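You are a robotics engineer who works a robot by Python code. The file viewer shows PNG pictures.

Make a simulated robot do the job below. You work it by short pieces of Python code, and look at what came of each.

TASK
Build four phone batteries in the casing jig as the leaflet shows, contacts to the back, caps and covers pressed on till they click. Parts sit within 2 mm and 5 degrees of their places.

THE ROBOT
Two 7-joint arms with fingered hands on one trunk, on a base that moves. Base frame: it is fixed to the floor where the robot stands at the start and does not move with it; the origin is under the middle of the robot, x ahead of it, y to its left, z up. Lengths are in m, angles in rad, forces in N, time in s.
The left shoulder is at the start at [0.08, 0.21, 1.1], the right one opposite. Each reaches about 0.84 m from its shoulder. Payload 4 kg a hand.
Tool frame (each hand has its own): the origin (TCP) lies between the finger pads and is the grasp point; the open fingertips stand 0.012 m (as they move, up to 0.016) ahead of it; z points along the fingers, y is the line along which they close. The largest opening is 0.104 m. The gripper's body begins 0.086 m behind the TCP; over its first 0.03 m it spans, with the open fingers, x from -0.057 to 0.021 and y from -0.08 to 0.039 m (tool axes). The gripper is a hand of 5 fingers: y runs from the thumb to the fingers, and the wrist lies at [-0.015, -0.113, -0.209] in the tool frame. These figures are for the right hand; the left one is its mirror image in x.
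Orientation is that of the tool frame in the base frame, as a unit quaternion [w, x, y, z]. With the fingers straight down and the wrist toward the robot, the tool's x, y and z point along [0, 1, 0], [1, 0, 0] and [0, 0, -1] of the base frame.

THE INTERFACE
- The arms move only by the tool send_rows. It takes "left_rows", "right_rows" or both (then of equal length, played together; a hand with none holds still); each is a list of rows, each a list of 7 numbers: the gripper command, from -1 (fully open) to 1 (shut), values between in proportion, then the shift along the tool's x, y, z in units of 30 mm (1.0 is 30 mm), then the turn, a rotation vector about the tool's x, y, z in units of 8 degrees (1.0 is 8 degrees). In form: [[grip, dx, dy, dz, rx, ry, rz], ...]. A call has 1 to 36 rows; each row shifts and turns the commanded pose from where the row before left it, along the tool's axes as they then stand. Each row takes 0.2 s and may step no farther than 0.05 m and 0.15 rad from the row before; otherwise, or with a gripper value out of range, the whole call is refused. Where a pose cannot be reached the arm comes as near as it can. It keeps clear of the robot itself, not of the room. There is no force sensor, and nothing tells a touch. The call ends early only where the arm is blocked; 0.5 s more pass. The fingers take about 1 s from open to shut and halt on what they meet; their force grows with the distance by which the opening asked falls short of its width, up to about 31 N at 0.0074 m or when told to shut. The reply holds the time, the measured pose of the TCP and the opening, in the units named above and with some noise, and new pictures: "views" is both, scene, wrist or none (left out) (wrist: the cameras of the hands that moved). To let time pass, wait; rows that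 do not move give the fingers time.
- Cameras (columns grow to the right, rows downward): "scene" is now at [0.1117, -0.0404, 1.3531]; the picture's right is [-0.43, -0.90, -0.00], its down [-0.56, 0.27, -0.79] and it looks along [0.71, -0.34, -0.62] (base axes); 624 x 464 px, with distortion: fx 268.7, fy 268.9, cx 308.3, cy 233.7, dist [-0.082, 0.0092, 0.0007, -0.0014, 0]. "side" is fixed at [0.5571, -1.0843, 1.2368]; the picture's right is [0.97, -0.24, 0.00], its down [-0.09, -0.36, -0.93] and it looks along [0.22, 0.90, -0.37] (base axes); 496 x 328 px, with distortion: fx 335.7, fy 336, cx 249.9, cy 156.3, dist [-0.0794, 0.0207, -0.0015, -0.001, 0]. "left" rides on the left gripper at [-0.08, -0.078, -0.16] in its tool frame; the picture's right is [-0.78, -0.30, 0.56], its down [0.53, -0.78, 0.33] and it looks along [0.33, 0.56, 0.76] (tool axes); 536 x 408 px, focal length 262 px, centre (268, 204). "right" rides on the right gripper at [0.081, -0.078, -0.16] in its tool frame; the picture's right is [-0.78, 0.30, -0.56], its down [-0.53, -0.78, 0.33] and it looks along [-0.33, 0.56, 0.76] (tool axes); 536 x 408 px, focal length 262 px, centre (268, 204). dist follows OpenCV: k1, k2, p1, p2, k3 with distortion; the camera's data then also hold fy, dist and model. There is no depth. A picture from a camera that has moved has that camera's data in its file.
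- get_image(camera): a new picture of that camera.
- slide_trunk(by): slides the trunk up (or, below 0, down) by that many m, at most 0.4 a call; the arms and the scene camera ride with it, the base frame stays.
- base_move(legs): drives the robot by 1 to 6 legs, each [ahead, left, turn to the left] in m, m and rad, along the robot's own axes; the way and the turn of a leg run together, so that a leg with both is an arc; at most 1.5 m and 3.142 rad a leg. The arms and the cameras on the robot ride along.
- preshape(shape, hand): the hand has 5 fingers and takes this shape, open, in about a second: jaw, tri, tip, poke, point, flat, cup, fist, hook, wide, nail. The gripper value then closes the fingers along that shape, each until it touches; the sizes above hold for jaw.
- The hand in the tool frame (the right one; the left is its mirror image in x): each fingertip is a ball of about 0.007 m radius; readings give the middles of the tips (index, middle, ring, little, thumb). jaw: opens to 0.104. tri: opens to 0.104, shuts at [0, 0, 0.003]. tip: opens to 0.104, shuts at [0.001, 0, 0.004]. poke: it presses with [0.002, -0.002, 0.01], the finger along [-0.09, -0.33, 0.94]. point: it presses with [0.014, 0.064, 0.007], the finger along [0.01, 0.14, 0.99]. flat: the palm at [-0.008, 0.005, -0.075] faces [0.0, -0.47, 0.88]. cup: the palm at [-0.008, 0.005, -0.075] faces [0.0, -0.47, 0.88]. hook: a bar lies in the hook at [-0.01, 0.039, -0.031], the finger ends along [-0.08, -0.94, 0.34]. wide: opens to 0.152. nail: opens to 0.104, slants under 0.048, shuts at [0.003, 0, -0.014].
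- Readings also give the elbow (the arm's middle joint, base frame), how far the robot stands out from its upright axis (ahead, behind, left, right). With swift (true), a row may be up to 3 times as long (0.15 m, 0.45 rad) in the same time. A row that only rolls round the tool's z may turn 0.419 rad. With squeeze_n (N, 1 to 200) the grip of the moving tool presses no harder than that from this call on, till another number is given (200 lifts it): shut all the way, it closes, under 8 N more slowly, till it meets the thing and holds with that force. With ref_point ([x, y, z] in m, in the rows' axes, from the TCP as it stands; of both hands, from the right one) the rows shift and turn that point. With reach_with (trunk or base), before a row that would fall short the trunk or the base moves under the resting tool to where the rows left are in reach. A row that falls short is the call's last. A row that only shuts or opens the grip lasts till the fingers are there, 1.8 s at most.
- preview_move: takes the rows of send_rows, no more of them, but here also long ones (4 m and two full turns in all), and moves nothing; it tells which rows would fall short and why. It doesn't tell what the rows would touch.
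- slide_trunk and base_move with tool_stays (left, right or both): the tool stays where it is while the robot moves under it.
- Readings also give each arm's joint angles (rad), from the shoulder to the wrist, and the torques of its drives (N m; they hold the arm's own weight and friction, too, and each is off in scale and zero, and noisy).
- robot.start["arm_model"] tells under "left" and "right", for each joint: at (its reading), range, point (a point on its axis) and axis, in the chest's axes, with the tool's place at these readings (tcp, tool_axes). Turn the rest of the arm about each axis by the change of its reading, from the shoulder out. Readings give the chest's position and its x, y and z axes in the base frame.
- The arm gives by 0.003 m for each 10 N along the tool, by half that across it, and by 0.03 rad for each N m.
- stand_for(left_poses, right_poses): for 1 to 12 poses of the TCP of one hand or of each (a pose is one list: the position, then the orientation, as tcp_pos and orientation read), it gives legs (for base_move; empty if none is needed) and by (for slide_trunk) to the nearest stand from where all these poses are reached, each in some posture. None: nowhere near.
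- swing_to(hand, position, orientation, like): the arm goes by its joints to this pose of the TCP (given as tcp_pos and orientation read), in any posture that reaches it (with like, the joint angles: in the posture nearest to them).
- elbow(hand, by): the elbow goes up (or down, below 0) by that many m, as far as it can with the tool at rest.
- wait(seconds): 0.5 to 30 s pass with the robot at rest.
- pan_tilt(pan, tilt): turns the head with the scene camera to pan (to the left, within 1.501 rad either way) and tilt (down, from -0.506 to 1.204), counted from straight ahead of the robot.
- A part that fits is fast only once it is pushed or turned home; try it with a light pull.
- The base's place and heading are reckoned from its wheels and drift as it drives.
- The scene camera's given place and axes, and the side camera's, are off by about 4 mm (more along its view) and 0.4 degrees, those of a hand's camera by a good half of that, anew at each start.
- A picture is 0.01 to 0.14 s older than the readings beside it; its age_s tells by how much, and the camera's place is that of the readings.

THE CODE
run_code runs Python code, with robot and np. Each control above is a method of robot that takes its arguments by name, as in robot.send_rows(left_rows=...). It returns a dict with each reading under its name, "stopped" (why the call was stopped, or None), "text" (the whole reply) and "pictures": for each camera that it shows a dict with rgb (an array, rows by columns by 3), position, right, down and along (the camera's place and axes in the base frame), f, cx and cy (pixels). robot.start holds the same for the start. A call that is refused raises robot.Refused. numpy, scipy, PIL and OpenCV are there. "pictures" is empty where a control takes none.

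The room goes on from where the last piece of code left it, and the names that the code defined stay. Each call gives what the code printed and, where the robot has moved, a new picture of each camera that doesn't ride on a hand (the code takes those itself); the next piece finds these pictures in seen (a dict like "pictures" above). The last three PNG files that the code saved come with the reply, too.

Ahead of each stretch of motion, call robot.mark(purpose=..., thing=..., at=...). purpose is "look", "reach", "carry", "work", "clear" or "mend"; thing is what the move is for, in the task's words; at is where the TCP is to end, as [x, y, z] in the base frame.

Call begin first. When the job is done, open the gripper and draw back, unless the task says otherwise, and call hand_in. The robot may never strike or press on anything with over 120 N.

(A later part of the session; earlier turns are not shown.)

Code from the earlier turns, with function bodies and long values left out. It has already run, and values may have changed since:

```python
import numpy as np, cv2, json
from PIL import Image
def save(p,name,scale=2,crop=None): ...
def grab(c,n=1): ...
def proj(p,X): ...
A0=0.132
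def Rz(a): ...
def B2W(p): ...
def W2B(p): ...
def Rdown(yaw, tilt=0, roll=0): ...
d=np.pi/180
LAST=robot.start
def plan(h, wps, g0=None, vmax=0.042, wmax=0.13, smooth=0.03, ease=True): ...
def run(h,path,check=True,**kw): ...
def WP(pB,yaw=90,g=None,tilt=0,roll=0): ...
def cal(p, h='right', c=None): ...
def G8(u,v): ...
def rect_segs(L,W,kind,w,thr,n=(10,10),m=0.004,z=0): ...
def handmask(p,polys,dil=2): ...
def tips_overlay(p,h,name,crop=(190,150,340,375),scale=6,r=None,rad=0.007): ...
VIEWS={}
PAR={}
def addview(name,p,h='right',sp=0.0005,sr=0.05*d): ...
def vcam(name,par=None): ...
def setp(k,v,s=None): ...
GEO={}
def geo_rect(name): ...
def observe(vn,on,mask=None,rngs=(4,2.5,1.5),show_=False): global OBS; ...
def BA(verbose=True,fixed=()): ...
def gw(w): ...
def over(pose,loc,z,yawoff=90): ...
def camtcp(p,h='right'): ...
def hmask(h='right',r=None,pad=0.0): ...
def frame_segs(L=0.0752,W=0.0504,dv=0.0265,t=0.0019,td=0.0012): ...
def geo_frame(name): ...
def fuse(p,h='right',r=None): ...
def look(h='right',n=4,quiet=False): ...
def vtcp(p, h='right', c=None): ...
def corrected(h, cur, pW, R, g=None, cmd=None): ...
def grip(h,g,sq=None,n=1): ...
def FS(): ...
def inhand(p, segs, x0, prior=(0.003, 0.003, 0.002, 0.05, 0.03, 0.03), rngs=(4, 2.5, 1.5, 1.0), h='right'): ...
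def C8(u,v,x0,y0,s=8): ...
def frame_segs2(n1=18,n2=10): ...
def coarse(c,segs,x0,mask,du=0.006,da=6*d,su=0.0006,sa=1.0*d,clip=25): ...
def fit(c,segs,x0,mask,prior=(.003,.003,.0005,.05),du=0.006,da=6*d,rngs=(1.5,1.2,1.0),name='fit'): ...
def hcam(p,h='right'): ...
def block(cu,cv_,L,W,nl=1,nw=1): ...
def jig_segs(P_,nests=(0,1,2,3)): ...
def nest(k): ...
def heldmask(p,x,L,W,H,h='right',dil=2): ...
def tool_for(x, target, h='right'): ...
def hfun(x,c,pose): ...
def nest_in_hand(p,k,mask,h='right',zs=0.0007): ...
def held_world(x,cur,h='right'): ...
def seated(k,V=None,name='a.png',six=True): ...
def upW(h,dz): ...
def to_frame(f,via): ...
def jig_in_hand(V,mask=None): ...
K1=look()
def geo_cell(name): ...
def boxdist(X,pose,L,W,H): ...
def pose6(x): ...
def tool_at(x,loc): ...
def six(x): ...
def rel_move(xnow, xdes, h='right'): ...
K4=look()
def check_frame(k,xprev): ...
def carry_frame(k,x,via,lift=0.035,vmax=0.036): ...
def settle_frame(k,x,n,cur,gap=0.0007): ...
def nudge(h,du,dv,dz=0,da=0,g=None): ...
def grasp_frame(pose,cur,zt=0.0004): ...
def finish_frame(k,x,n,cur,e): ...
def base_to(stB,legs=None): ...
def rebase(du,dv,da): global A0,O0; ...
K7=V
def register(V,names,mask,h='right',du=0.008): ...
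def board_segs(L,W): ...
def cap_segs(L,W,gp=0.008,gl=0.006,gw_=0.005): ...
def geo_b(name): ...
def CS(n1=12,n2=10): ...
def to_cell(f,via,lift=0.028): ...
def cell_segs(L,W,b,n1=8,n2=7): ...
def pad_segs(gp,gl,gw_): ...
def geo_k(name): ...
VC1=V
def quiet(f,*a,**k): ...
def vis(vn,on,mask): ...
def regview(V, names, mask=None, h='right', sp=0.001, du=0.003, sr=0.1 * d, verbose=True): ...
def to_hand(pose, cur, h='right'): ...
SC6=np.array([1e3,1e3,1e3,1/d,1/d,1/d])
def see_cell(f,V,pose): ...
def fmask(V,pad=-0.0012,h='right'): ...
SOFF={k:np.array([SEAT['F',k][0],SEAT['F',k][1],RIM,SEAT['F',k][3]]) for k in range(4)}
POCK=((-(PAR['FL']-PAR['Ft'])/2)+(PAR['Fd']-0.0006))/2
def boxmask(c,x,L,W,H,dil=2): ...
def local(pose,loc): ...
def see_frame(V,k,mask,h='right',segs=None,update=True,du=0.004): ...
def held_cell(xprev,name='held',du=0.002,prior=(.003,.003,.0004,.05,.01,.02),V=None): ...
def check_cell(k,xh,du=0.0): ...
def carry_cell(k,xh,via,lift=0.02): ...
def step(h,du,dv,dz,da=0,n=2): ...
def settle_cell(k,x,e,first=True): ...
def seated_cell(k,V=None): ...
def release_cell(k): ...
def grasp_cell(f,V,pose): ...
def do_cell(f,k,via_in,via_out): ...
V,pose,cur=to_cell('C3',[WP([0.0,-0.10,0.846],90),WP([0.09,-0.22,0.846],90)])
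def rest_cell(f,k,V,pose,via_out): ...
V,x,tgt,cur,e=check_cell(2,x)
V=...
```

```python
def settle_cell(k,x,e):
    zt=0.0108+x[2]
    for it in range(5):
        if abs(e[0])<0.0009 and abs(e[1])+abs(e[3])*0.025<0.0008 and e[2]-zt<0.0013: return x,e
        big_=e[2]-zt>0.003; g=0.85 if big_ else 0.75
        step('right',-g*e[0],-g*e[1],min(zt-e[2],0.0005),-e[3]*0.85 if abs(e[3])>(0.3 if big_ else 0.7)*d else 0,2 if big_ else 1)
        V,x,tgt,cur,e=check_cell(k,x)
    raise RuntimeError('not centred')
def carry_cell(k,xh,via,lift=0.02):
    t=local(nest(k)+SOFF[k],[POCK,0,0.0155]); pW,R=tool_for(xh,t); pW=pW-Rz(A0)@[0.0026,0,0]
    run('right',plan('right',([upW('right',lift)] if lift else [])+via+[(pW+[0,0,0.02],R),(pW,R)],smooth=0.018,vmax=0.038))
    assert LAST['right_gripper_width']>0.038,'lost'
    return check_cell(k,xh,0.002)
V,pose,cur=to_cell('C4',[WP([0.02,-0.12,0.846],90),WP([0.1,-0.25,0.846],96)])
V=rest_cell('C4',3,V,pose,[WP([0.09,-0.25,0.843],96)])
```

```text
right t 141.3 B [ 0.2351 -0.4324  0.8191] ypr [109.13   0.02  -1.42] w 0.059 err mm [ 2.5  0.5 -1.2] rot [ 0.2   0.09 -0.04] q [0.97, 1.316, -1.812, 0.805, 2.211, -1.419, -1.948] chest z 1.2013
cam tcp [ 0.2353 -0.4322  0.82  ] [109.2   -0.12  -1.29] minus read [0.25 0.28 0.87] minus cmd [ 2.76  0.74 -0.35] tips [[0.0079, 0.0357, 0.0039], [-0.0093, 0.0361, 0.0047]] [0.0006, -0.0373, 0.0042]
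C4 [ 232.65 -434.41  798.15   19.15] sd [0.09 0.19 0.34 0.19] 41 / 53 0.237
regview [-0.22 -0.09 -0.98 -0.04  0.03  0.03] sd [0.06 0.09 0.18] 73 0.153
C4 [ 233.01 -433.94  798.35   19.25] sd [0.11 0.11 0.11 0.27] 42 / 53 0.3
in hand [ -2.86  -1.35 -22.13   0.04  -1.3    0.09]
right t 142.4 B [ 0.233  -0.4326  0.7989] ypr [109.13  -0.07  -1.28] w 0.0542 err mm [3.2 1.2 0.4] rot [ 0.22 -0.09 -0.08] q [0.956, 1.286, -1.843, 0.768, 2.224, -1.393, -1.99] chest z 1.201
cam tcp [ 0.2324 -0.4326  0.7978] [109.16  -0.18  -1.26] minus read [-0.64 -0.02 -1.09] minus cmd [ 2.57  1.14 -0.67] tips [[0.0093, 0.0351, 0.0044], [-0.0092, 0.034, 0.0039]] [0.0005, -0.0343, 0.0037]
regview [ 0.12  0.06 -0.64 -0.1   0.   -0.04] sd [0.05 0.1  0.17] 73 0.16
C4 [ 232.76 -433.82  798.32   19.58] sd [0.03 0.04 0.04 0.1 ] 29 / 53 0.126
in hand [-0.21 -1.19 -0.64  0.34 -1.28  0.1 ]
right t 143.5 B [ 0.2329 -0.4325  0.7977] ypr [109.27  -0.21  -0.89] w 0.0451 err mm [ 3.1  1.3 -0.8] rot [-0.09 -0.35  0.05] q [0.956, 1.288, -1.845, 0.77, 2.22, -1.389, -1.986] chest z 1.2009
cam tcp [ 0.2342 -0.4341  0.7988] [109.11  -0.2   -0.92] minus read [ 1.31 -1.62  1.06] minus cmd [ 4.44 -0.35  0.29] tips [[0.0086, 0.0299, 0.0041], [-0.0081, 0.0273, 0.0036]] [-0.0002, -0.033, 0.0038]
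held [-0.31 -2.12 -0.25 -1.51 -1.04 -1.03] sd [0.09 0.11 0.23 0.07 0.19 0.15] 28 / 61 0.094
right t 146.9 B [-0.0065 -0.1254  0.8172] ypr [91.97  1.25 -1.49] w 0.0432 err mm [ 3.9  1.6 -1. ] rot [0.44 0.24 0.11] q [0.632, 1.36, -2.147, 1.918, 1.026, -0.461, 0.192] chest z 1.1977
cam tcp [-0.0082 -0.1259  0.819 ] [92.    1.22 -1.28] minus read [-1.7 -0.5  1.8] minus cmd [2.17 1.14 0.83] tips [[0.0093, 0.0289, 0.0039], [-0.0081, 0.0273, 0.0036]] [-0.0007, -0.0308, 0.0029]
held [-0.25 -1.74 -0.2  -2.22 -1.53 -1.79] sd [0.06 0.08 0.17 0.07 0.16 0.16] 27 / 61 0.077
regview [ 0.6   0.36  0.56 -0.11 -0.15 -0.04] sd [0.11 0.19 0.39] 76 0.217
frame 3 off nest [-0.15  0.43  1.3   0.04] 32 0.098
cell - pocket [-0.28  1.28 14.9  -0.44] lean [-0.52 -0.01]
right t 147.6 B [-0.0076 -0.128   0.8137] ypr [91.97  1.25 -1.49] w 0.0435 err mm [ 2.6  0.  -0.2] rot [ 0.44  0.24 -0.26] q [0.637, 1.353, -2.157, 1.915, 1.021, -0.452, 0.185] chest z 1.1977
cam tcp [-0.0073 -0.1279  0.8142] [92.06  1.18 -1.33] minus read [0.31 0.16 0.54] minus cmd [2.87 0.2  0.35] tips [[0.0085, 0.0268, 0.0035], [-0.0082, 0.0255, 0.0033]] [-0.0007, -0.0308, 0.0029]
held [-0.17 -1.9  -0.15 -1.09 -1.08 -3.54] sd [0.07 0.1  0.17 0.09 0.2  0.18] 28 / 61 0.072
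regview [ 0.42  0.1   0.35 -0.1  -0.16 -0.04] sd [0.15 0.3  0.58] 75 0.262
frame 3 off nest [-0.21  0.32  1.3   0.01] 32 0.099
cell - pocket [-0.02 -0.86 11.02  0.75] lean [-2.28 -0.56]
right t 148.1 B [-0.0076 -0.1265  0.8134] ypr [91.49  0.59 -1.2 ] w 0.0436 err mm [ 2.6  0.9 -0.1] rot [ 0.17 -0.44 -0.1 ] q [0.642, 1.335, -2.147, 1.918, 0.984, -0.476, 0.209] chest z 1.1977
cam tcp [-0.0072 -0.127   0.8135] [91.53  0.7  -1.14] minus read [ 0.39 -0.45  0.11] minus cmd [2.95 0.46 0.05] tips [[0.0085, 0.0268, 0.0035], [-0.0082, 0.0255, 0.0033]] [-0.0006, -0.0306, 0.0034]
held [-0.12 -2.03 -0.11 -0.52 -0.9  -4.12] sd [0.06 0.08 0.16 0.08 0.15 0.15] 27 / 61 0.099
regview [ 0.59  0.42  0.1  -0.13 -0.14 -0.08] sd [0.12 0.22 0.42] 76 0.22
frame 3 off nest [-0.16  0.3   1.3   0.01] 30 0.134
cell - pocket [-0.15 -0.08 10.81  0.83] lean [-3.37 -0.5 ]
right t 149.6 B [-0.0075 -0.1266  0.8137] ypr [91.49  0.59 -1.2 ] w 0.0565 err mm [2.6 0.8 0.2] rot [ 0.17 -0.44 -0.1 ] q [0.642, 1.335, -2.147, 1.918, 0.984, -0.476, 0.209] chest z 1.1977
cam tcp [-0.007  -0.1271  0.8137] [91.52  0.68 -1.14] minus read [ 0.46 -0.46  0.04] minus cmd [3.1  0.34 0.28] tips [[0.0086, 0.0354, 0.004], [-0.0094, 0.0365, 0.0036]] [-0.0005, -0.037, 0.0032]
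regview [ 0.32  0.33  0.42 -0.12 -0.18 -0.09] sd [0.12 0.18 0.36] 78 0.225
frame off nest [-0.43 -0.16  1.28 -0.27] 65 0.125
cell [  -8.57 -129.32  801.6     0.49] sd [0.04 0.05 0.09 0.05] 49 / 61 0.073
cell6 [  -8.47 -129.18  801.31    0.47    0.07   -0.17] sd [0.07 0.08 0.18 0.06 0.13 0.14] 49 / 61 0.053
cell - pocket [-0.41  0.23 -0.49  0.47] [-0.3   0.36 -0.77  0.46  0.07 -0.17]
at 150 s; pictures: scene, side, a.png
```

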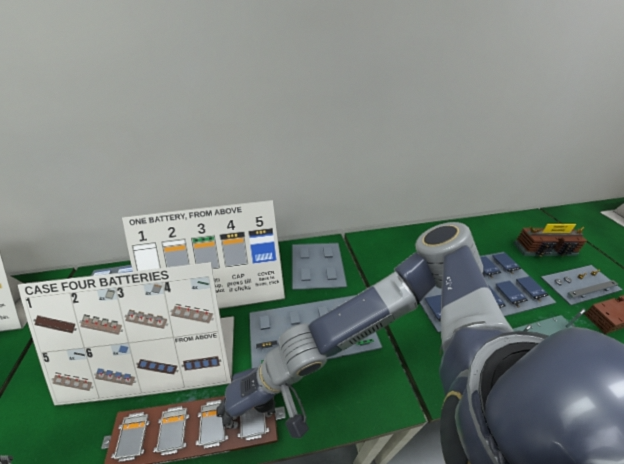

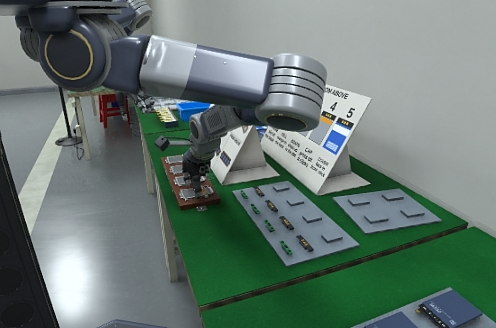

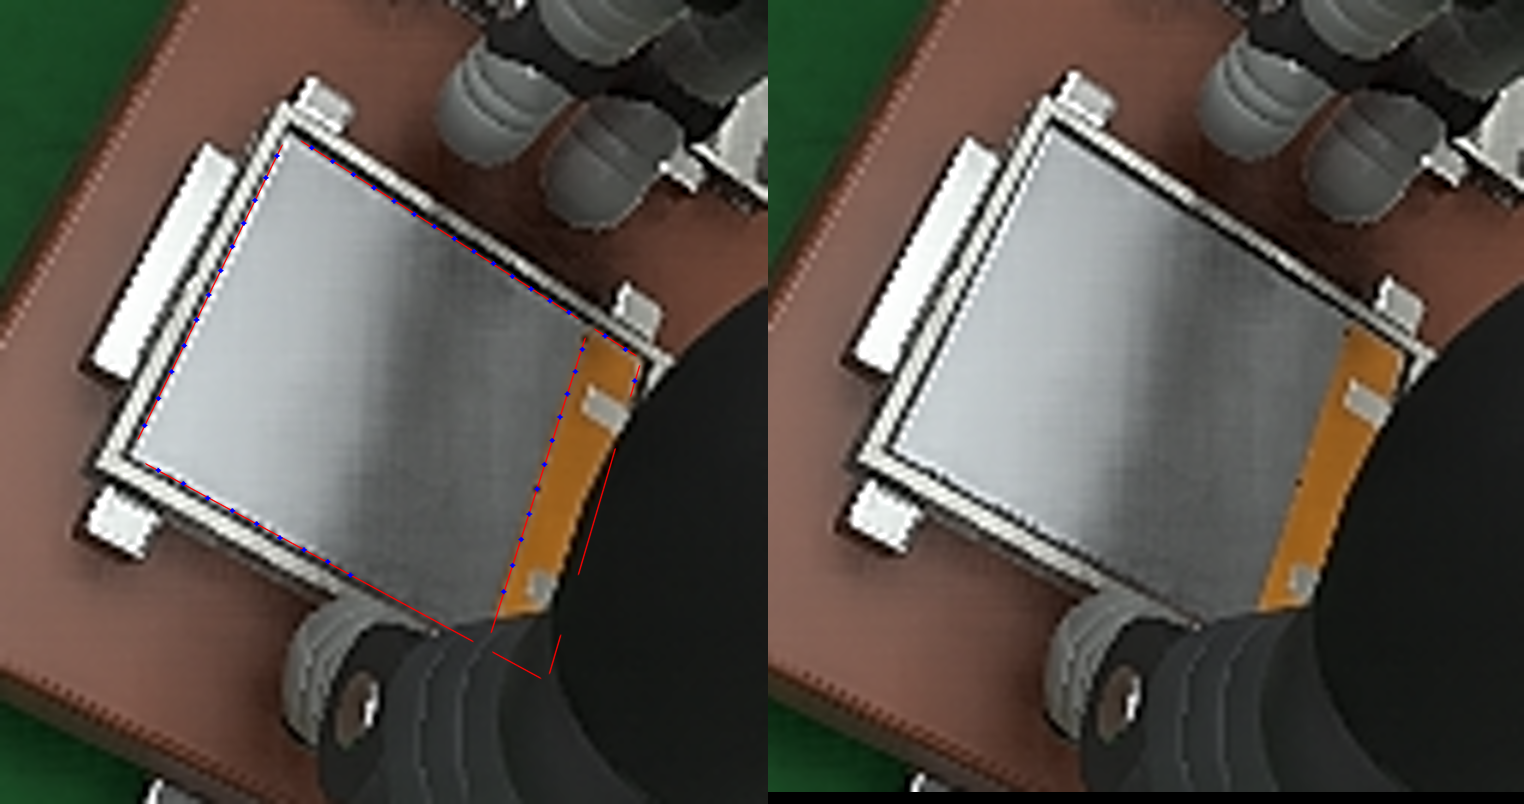

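```python
import inspect
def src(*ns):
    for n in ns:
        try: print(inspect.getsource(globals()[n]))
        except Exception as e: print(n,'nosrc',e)
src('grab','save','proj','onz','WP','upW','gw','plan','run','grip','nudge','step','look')
```

```text
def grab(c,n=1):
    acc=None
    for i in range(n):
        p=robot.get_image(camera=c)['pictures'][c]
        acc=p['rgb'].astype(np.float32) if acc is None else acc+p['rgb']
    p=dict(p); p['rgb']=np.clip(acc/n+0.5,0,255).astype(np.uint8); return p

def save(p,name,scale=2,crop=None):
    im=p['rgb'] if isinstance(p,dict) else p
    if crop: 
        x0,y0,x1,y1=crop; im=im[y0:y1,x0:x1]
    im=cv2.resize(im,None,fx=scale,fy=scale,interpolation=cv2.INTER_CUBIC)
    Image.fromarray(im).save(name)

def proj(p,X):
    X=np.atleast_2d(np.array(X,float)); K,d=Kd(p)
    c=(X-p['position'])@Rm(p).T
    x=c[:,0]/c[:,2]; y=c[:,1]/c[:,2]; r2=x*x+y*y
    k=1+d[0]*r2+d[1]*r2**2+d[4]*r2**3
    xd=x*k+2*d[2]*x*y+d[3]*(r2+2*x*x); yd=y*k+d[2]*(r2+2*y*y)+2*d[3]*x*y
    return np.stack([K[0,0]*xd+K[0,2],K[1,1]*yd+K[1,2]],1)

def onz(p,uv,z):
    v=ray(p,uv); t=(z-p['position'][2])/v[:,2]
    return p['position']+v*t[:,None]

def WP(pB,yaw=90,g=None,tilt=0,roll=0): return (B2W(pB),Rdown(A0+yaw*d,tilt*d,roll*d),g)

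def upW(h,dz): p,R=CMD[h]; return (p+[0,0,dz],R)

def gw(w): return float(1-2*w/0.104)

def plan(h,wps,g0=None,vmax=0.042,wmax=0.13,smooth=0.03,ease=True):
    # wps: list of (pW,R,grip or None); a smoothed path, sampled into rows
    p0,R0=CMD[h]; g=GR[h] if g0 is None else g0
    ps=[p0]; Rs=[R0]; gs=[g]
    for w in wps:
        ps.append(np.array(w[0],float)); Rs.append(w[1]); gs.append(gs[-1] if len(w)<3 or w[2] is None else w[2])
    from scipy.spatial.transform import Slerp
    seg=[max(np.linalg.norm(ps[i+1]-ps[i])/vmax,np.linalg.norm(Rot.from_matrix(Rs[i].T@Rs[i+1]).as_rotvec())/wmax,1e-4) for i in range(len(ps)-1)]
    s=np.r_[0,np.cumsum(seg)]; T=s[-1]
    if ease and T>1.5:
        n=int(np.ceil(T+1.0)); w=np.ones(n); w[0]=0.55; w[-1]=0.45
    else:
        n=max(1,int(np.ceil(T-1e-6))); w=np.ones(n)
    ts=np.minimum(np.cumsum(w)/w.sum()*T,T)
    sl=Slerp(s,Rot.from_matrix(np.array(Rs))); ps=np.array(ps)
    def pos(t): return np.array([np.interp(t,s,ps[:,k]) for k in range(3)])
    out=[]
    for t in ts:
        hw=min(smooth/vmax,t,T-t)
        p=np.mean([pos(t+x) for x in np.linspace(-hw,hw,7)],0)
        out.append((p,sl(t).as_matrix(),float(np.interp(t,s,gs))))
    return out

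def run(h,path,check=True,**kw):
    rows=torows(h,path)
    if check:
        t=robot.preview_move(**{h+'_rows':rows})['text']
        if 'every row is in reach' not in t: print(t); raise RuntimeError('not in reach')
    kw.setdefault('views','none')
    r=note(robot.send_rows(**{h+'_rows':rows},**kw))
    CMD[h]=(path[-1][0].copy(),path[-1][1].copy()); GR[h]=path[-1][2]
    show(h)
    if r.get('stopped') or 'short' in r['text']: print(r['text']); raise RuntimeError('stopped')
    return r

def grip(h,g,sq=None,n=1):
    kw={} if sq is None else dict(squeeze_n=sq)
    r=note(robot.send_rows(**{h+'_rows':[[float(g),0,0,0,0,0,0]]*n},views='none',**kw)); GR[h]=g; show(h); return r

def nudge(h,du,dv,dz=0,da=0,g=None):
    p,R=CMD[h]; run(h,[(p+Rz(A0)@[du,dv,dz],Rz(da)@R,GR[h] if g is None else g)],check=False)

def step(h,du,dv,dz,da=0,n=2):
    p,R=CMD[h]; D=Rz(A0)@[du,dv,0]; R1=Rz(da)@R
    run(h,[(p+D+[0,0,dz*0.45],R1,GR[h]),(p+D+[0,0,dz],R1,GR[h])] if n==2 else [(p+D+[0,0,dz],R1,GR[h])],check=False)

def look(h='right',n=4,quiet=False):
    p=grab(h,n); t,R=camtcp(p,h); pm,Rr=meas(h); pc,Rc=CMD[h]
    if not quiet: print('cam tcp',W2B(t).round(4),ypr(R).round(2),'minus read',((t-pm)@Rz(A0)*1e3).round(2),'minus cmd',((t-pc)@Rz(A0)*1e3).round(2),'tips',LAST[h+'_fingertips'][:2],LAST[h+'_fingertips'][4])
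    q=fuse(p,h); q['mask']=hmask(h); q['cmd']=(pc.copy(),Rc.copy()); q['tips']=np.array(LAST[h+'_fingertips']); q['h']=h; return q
at 150 s; pictures: none, as the robot has not moved
```

```python
sc=grab('scene',4); save(sc,'a.png',2)
R_=grab('right',4); save(R_,'b.png',2)
L_=grab('left',4); save(L_,'c.png',2)
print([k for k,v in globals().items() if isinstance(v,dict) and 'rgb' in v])
print(list(VIEWS.keys()) if 'VIEWS' in globals() else None)
import os; print(os.listdir('.'))
```

```text
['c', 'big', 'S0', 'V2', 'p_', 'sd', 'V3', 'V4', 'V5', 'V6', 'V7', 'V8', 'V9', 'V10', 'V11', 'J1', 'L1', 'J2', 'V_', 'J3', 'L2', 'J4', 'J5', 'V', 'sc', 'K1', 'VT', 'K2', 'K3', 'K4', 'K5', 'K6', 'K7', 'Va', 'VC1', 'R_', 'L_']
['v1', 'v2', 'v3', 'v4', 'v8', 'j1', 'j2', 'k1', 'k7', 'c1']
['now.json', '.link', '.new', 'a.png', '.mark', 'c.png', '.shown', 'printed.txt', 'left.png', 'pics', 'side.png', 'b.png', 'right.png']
at 150 s; pictures: a.png, b.png, c.png
```

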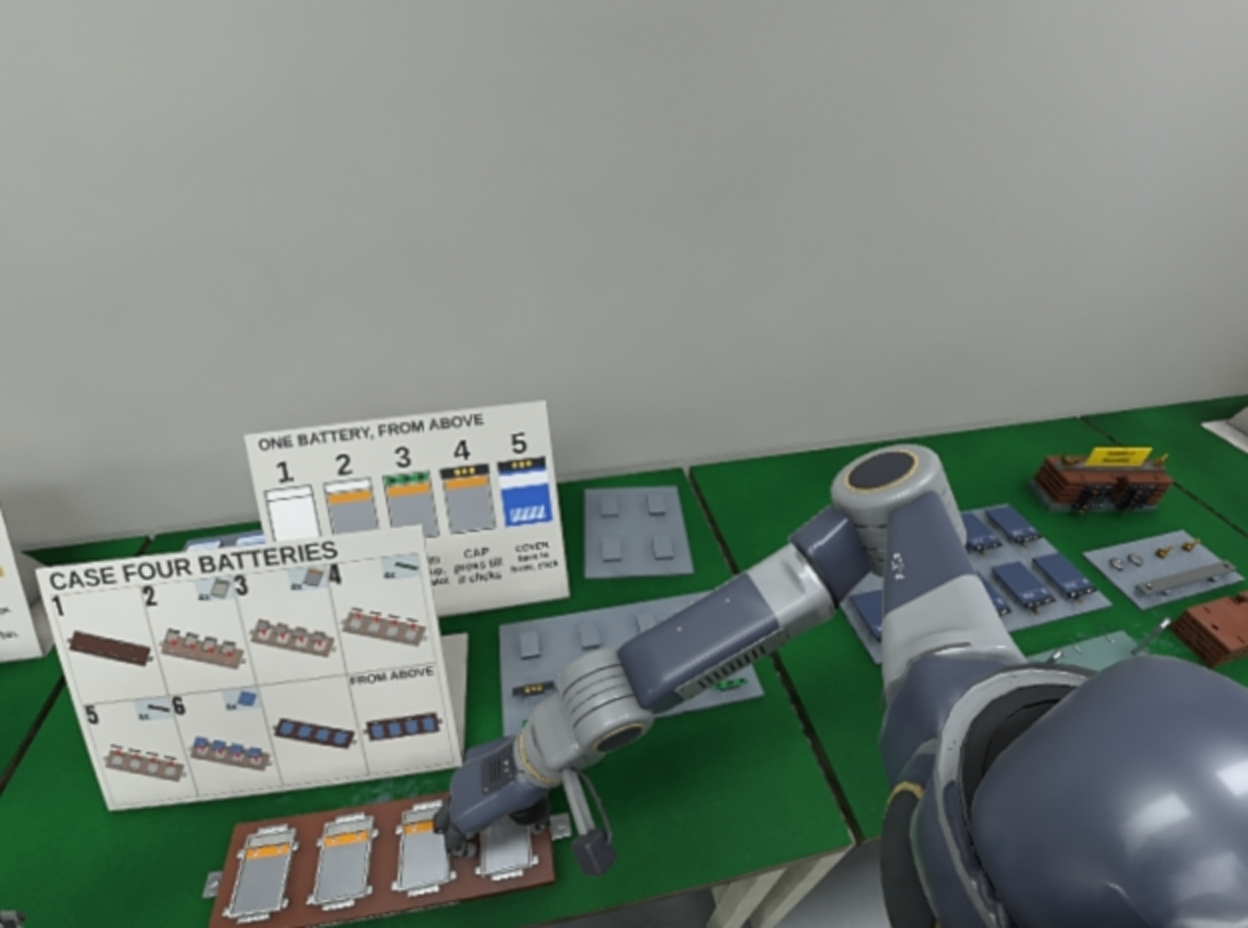

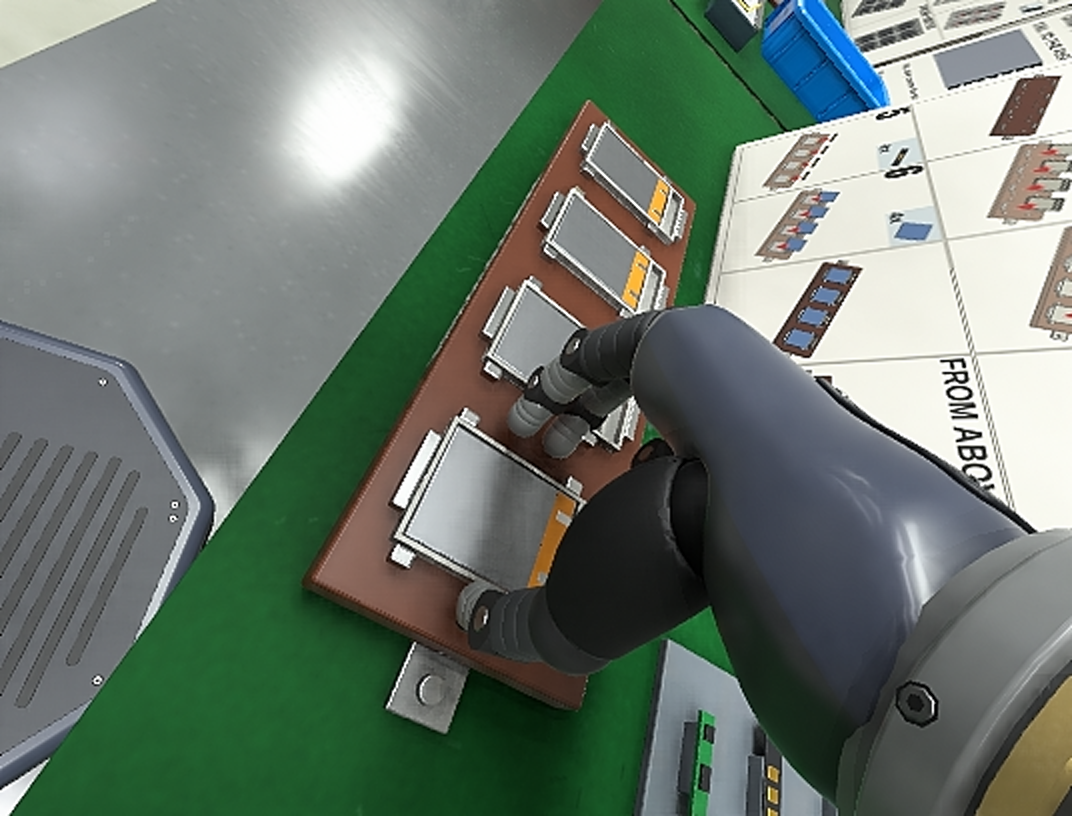

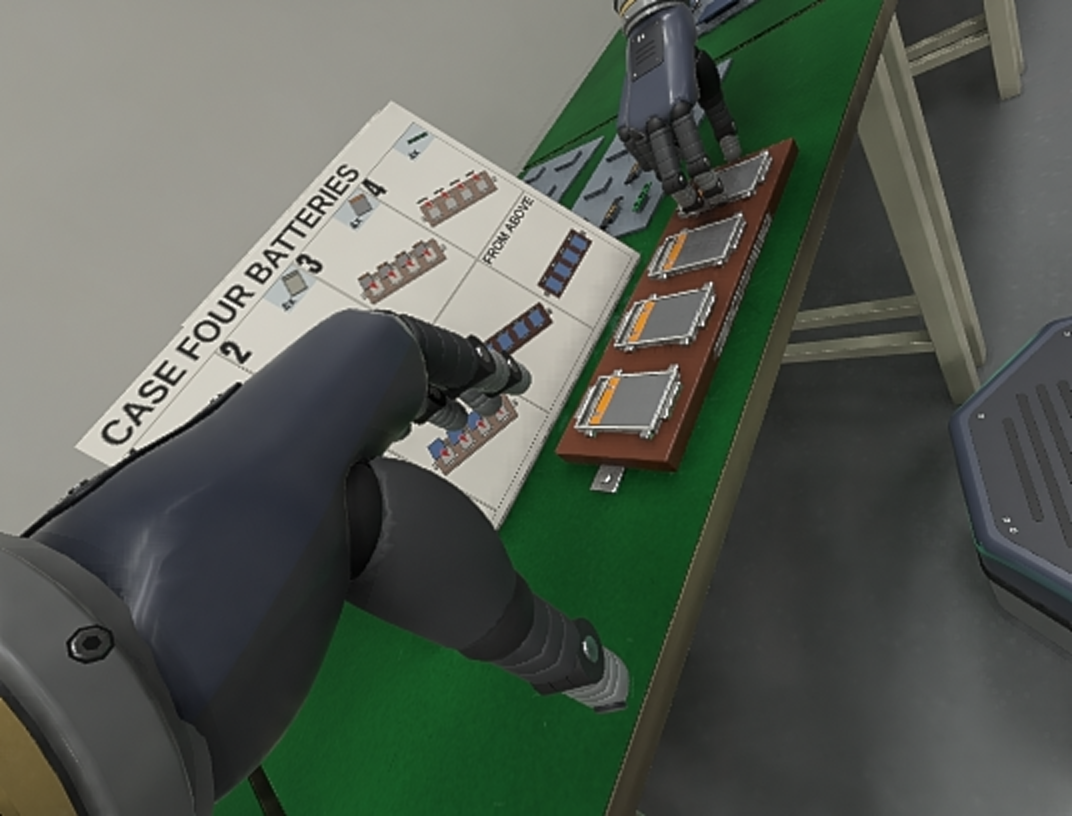

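```python
def crop_at(V,pB,rad=40,scale=8,h='right'):
    c=cal(V,h) if h else V
    u=proj(c,B2W(pB))[0]; x0,y0=int(u[0]-rad),int(u[1]-rad); im=np.pad(V['rgb'],((200,200),(200,200),(0,0)))[y0+200:y0+200+2*rad,x0+200:x0+200+2*rad]
    return cv2.resize(im,None,fx=scale,fy=scale,interpolation=cv2.INTER_CUBIC)
for n in ['K1','K2','K3','K4','K5','K6','K7','VT','Va','VC1','V','V_','R_']:
    V__=globals()[n]; c_=cal(V__)
    print(n,W2B(c_['position']).round(3),[ (proj(c_,B2W([0.14,v,0.795]))[0].round(0).tolist(), round(float(np.linalg.norm(c_['position']-B2W([0.14,v,0.795]))),3)) for v in (-0.175,-0.258,-0.34)])
```

```text
K1 [ 0.22  -0.428  1.028] [([181.0, 71.0], 0.353), ([134.0, 109.0], 0.299), ([67.0, 163.0], 0.262)]
K2 [ 0.298 -0.451  0.99 ] [([247.0, 104.0], 0.373), ([201.0, 124.0], 0.317), ([137.0, 153.0], 0.275)]
K3 [ 0.293 -0.453  0.962] [([255.0, 97.0], 0.359), ([209.0, 116.0], 0.299), ([141.0, 144.0], 0.253)]
K4 [ 0.294 -0.454  0.962] [([254.0, 97.0], 0.36), ([208.0, 116.0], 0.3), ([140.0, 143.0], 0.254)]
K5 [ 0.294 -0.455  0.962] [([254.0, 97.0], 0.36), ([208.0, 116.0], 0.3), ([141.0, 143.0], 0.254)]
K6 [ 0.215 -0.437  1.   ] [([224.0, 71.0], 0.342), ([177.0, 100.0], 0.283), ([106.0, 144.0], 0.239)]
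K7 [ 0.136 -0.41   1.01 ] [([130.0, 51.0], 0.318), ([118.0, 122.0], 0.263), ([101.0, 214.0], 0.226)]
VT [-0.088 -0.032  0.966] [([352.0, 799.0], 0.319), ([323.0, 1345.0], 0.364), ([219.0, 3276.0], 0.42)]
Va [-0.082 -0.204  0.97 ] [([372.0, 387.0], 0.284), ([362.0, 530.0], 0.288), ([344.0, 771.0], 0.314)]
VC1 [ 0.178 -0.268  0.975] [([165.0, 183.0], 0.207), ([38.0, 259.0], 0.185), ([-249.0, 430.0], 0.198)]
V [-0.081 -0.208  0.972] [([367.0, 391.0], 0.285), ([356.0, 538.0], 0.288), ([338.0, 791.0], 0.313)]
V_ [-0.084  0.051  0.986] [([270.0, 1165.0], 0.371), ([148.0, 2333.0], 0.427), ([-1530.0, 18461.0], 0.49)]
R_ [-0.081 -0.208  0.972] [([366.0, 391.0], 0.285), ([356.0, 537.0], 0.288), ([338.0, 790.0], 0.312)]
at 150 s; pictures: none, as the robot has not moved
```

```python
a=crop_at(VC1,[0.14,-0.175,0.795],60,8); b=crop_at(K7,[0.14,-0.342,0.795],60,8)
Image.fromarray(np.hstack([a,b])).save('a.png')
a=crop_at(K4,[0.14,-0.427,0.795],60,8); b=crop_at(K1,[0.14,-0.34,0.795],60,8)
Image.fromarray(np.hstack([a,b])).save('b.png')
a=crop_at(R_,[0.14,-0.175,0.795],60,8);b=crop_at(VC1,[0.14,-0.258,0.795],60,8)
Image.fromarray(np.hstack([a,b])).save('c.png')
```

```text
at 150 s; pictures: a.png, b.png, c.png
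```

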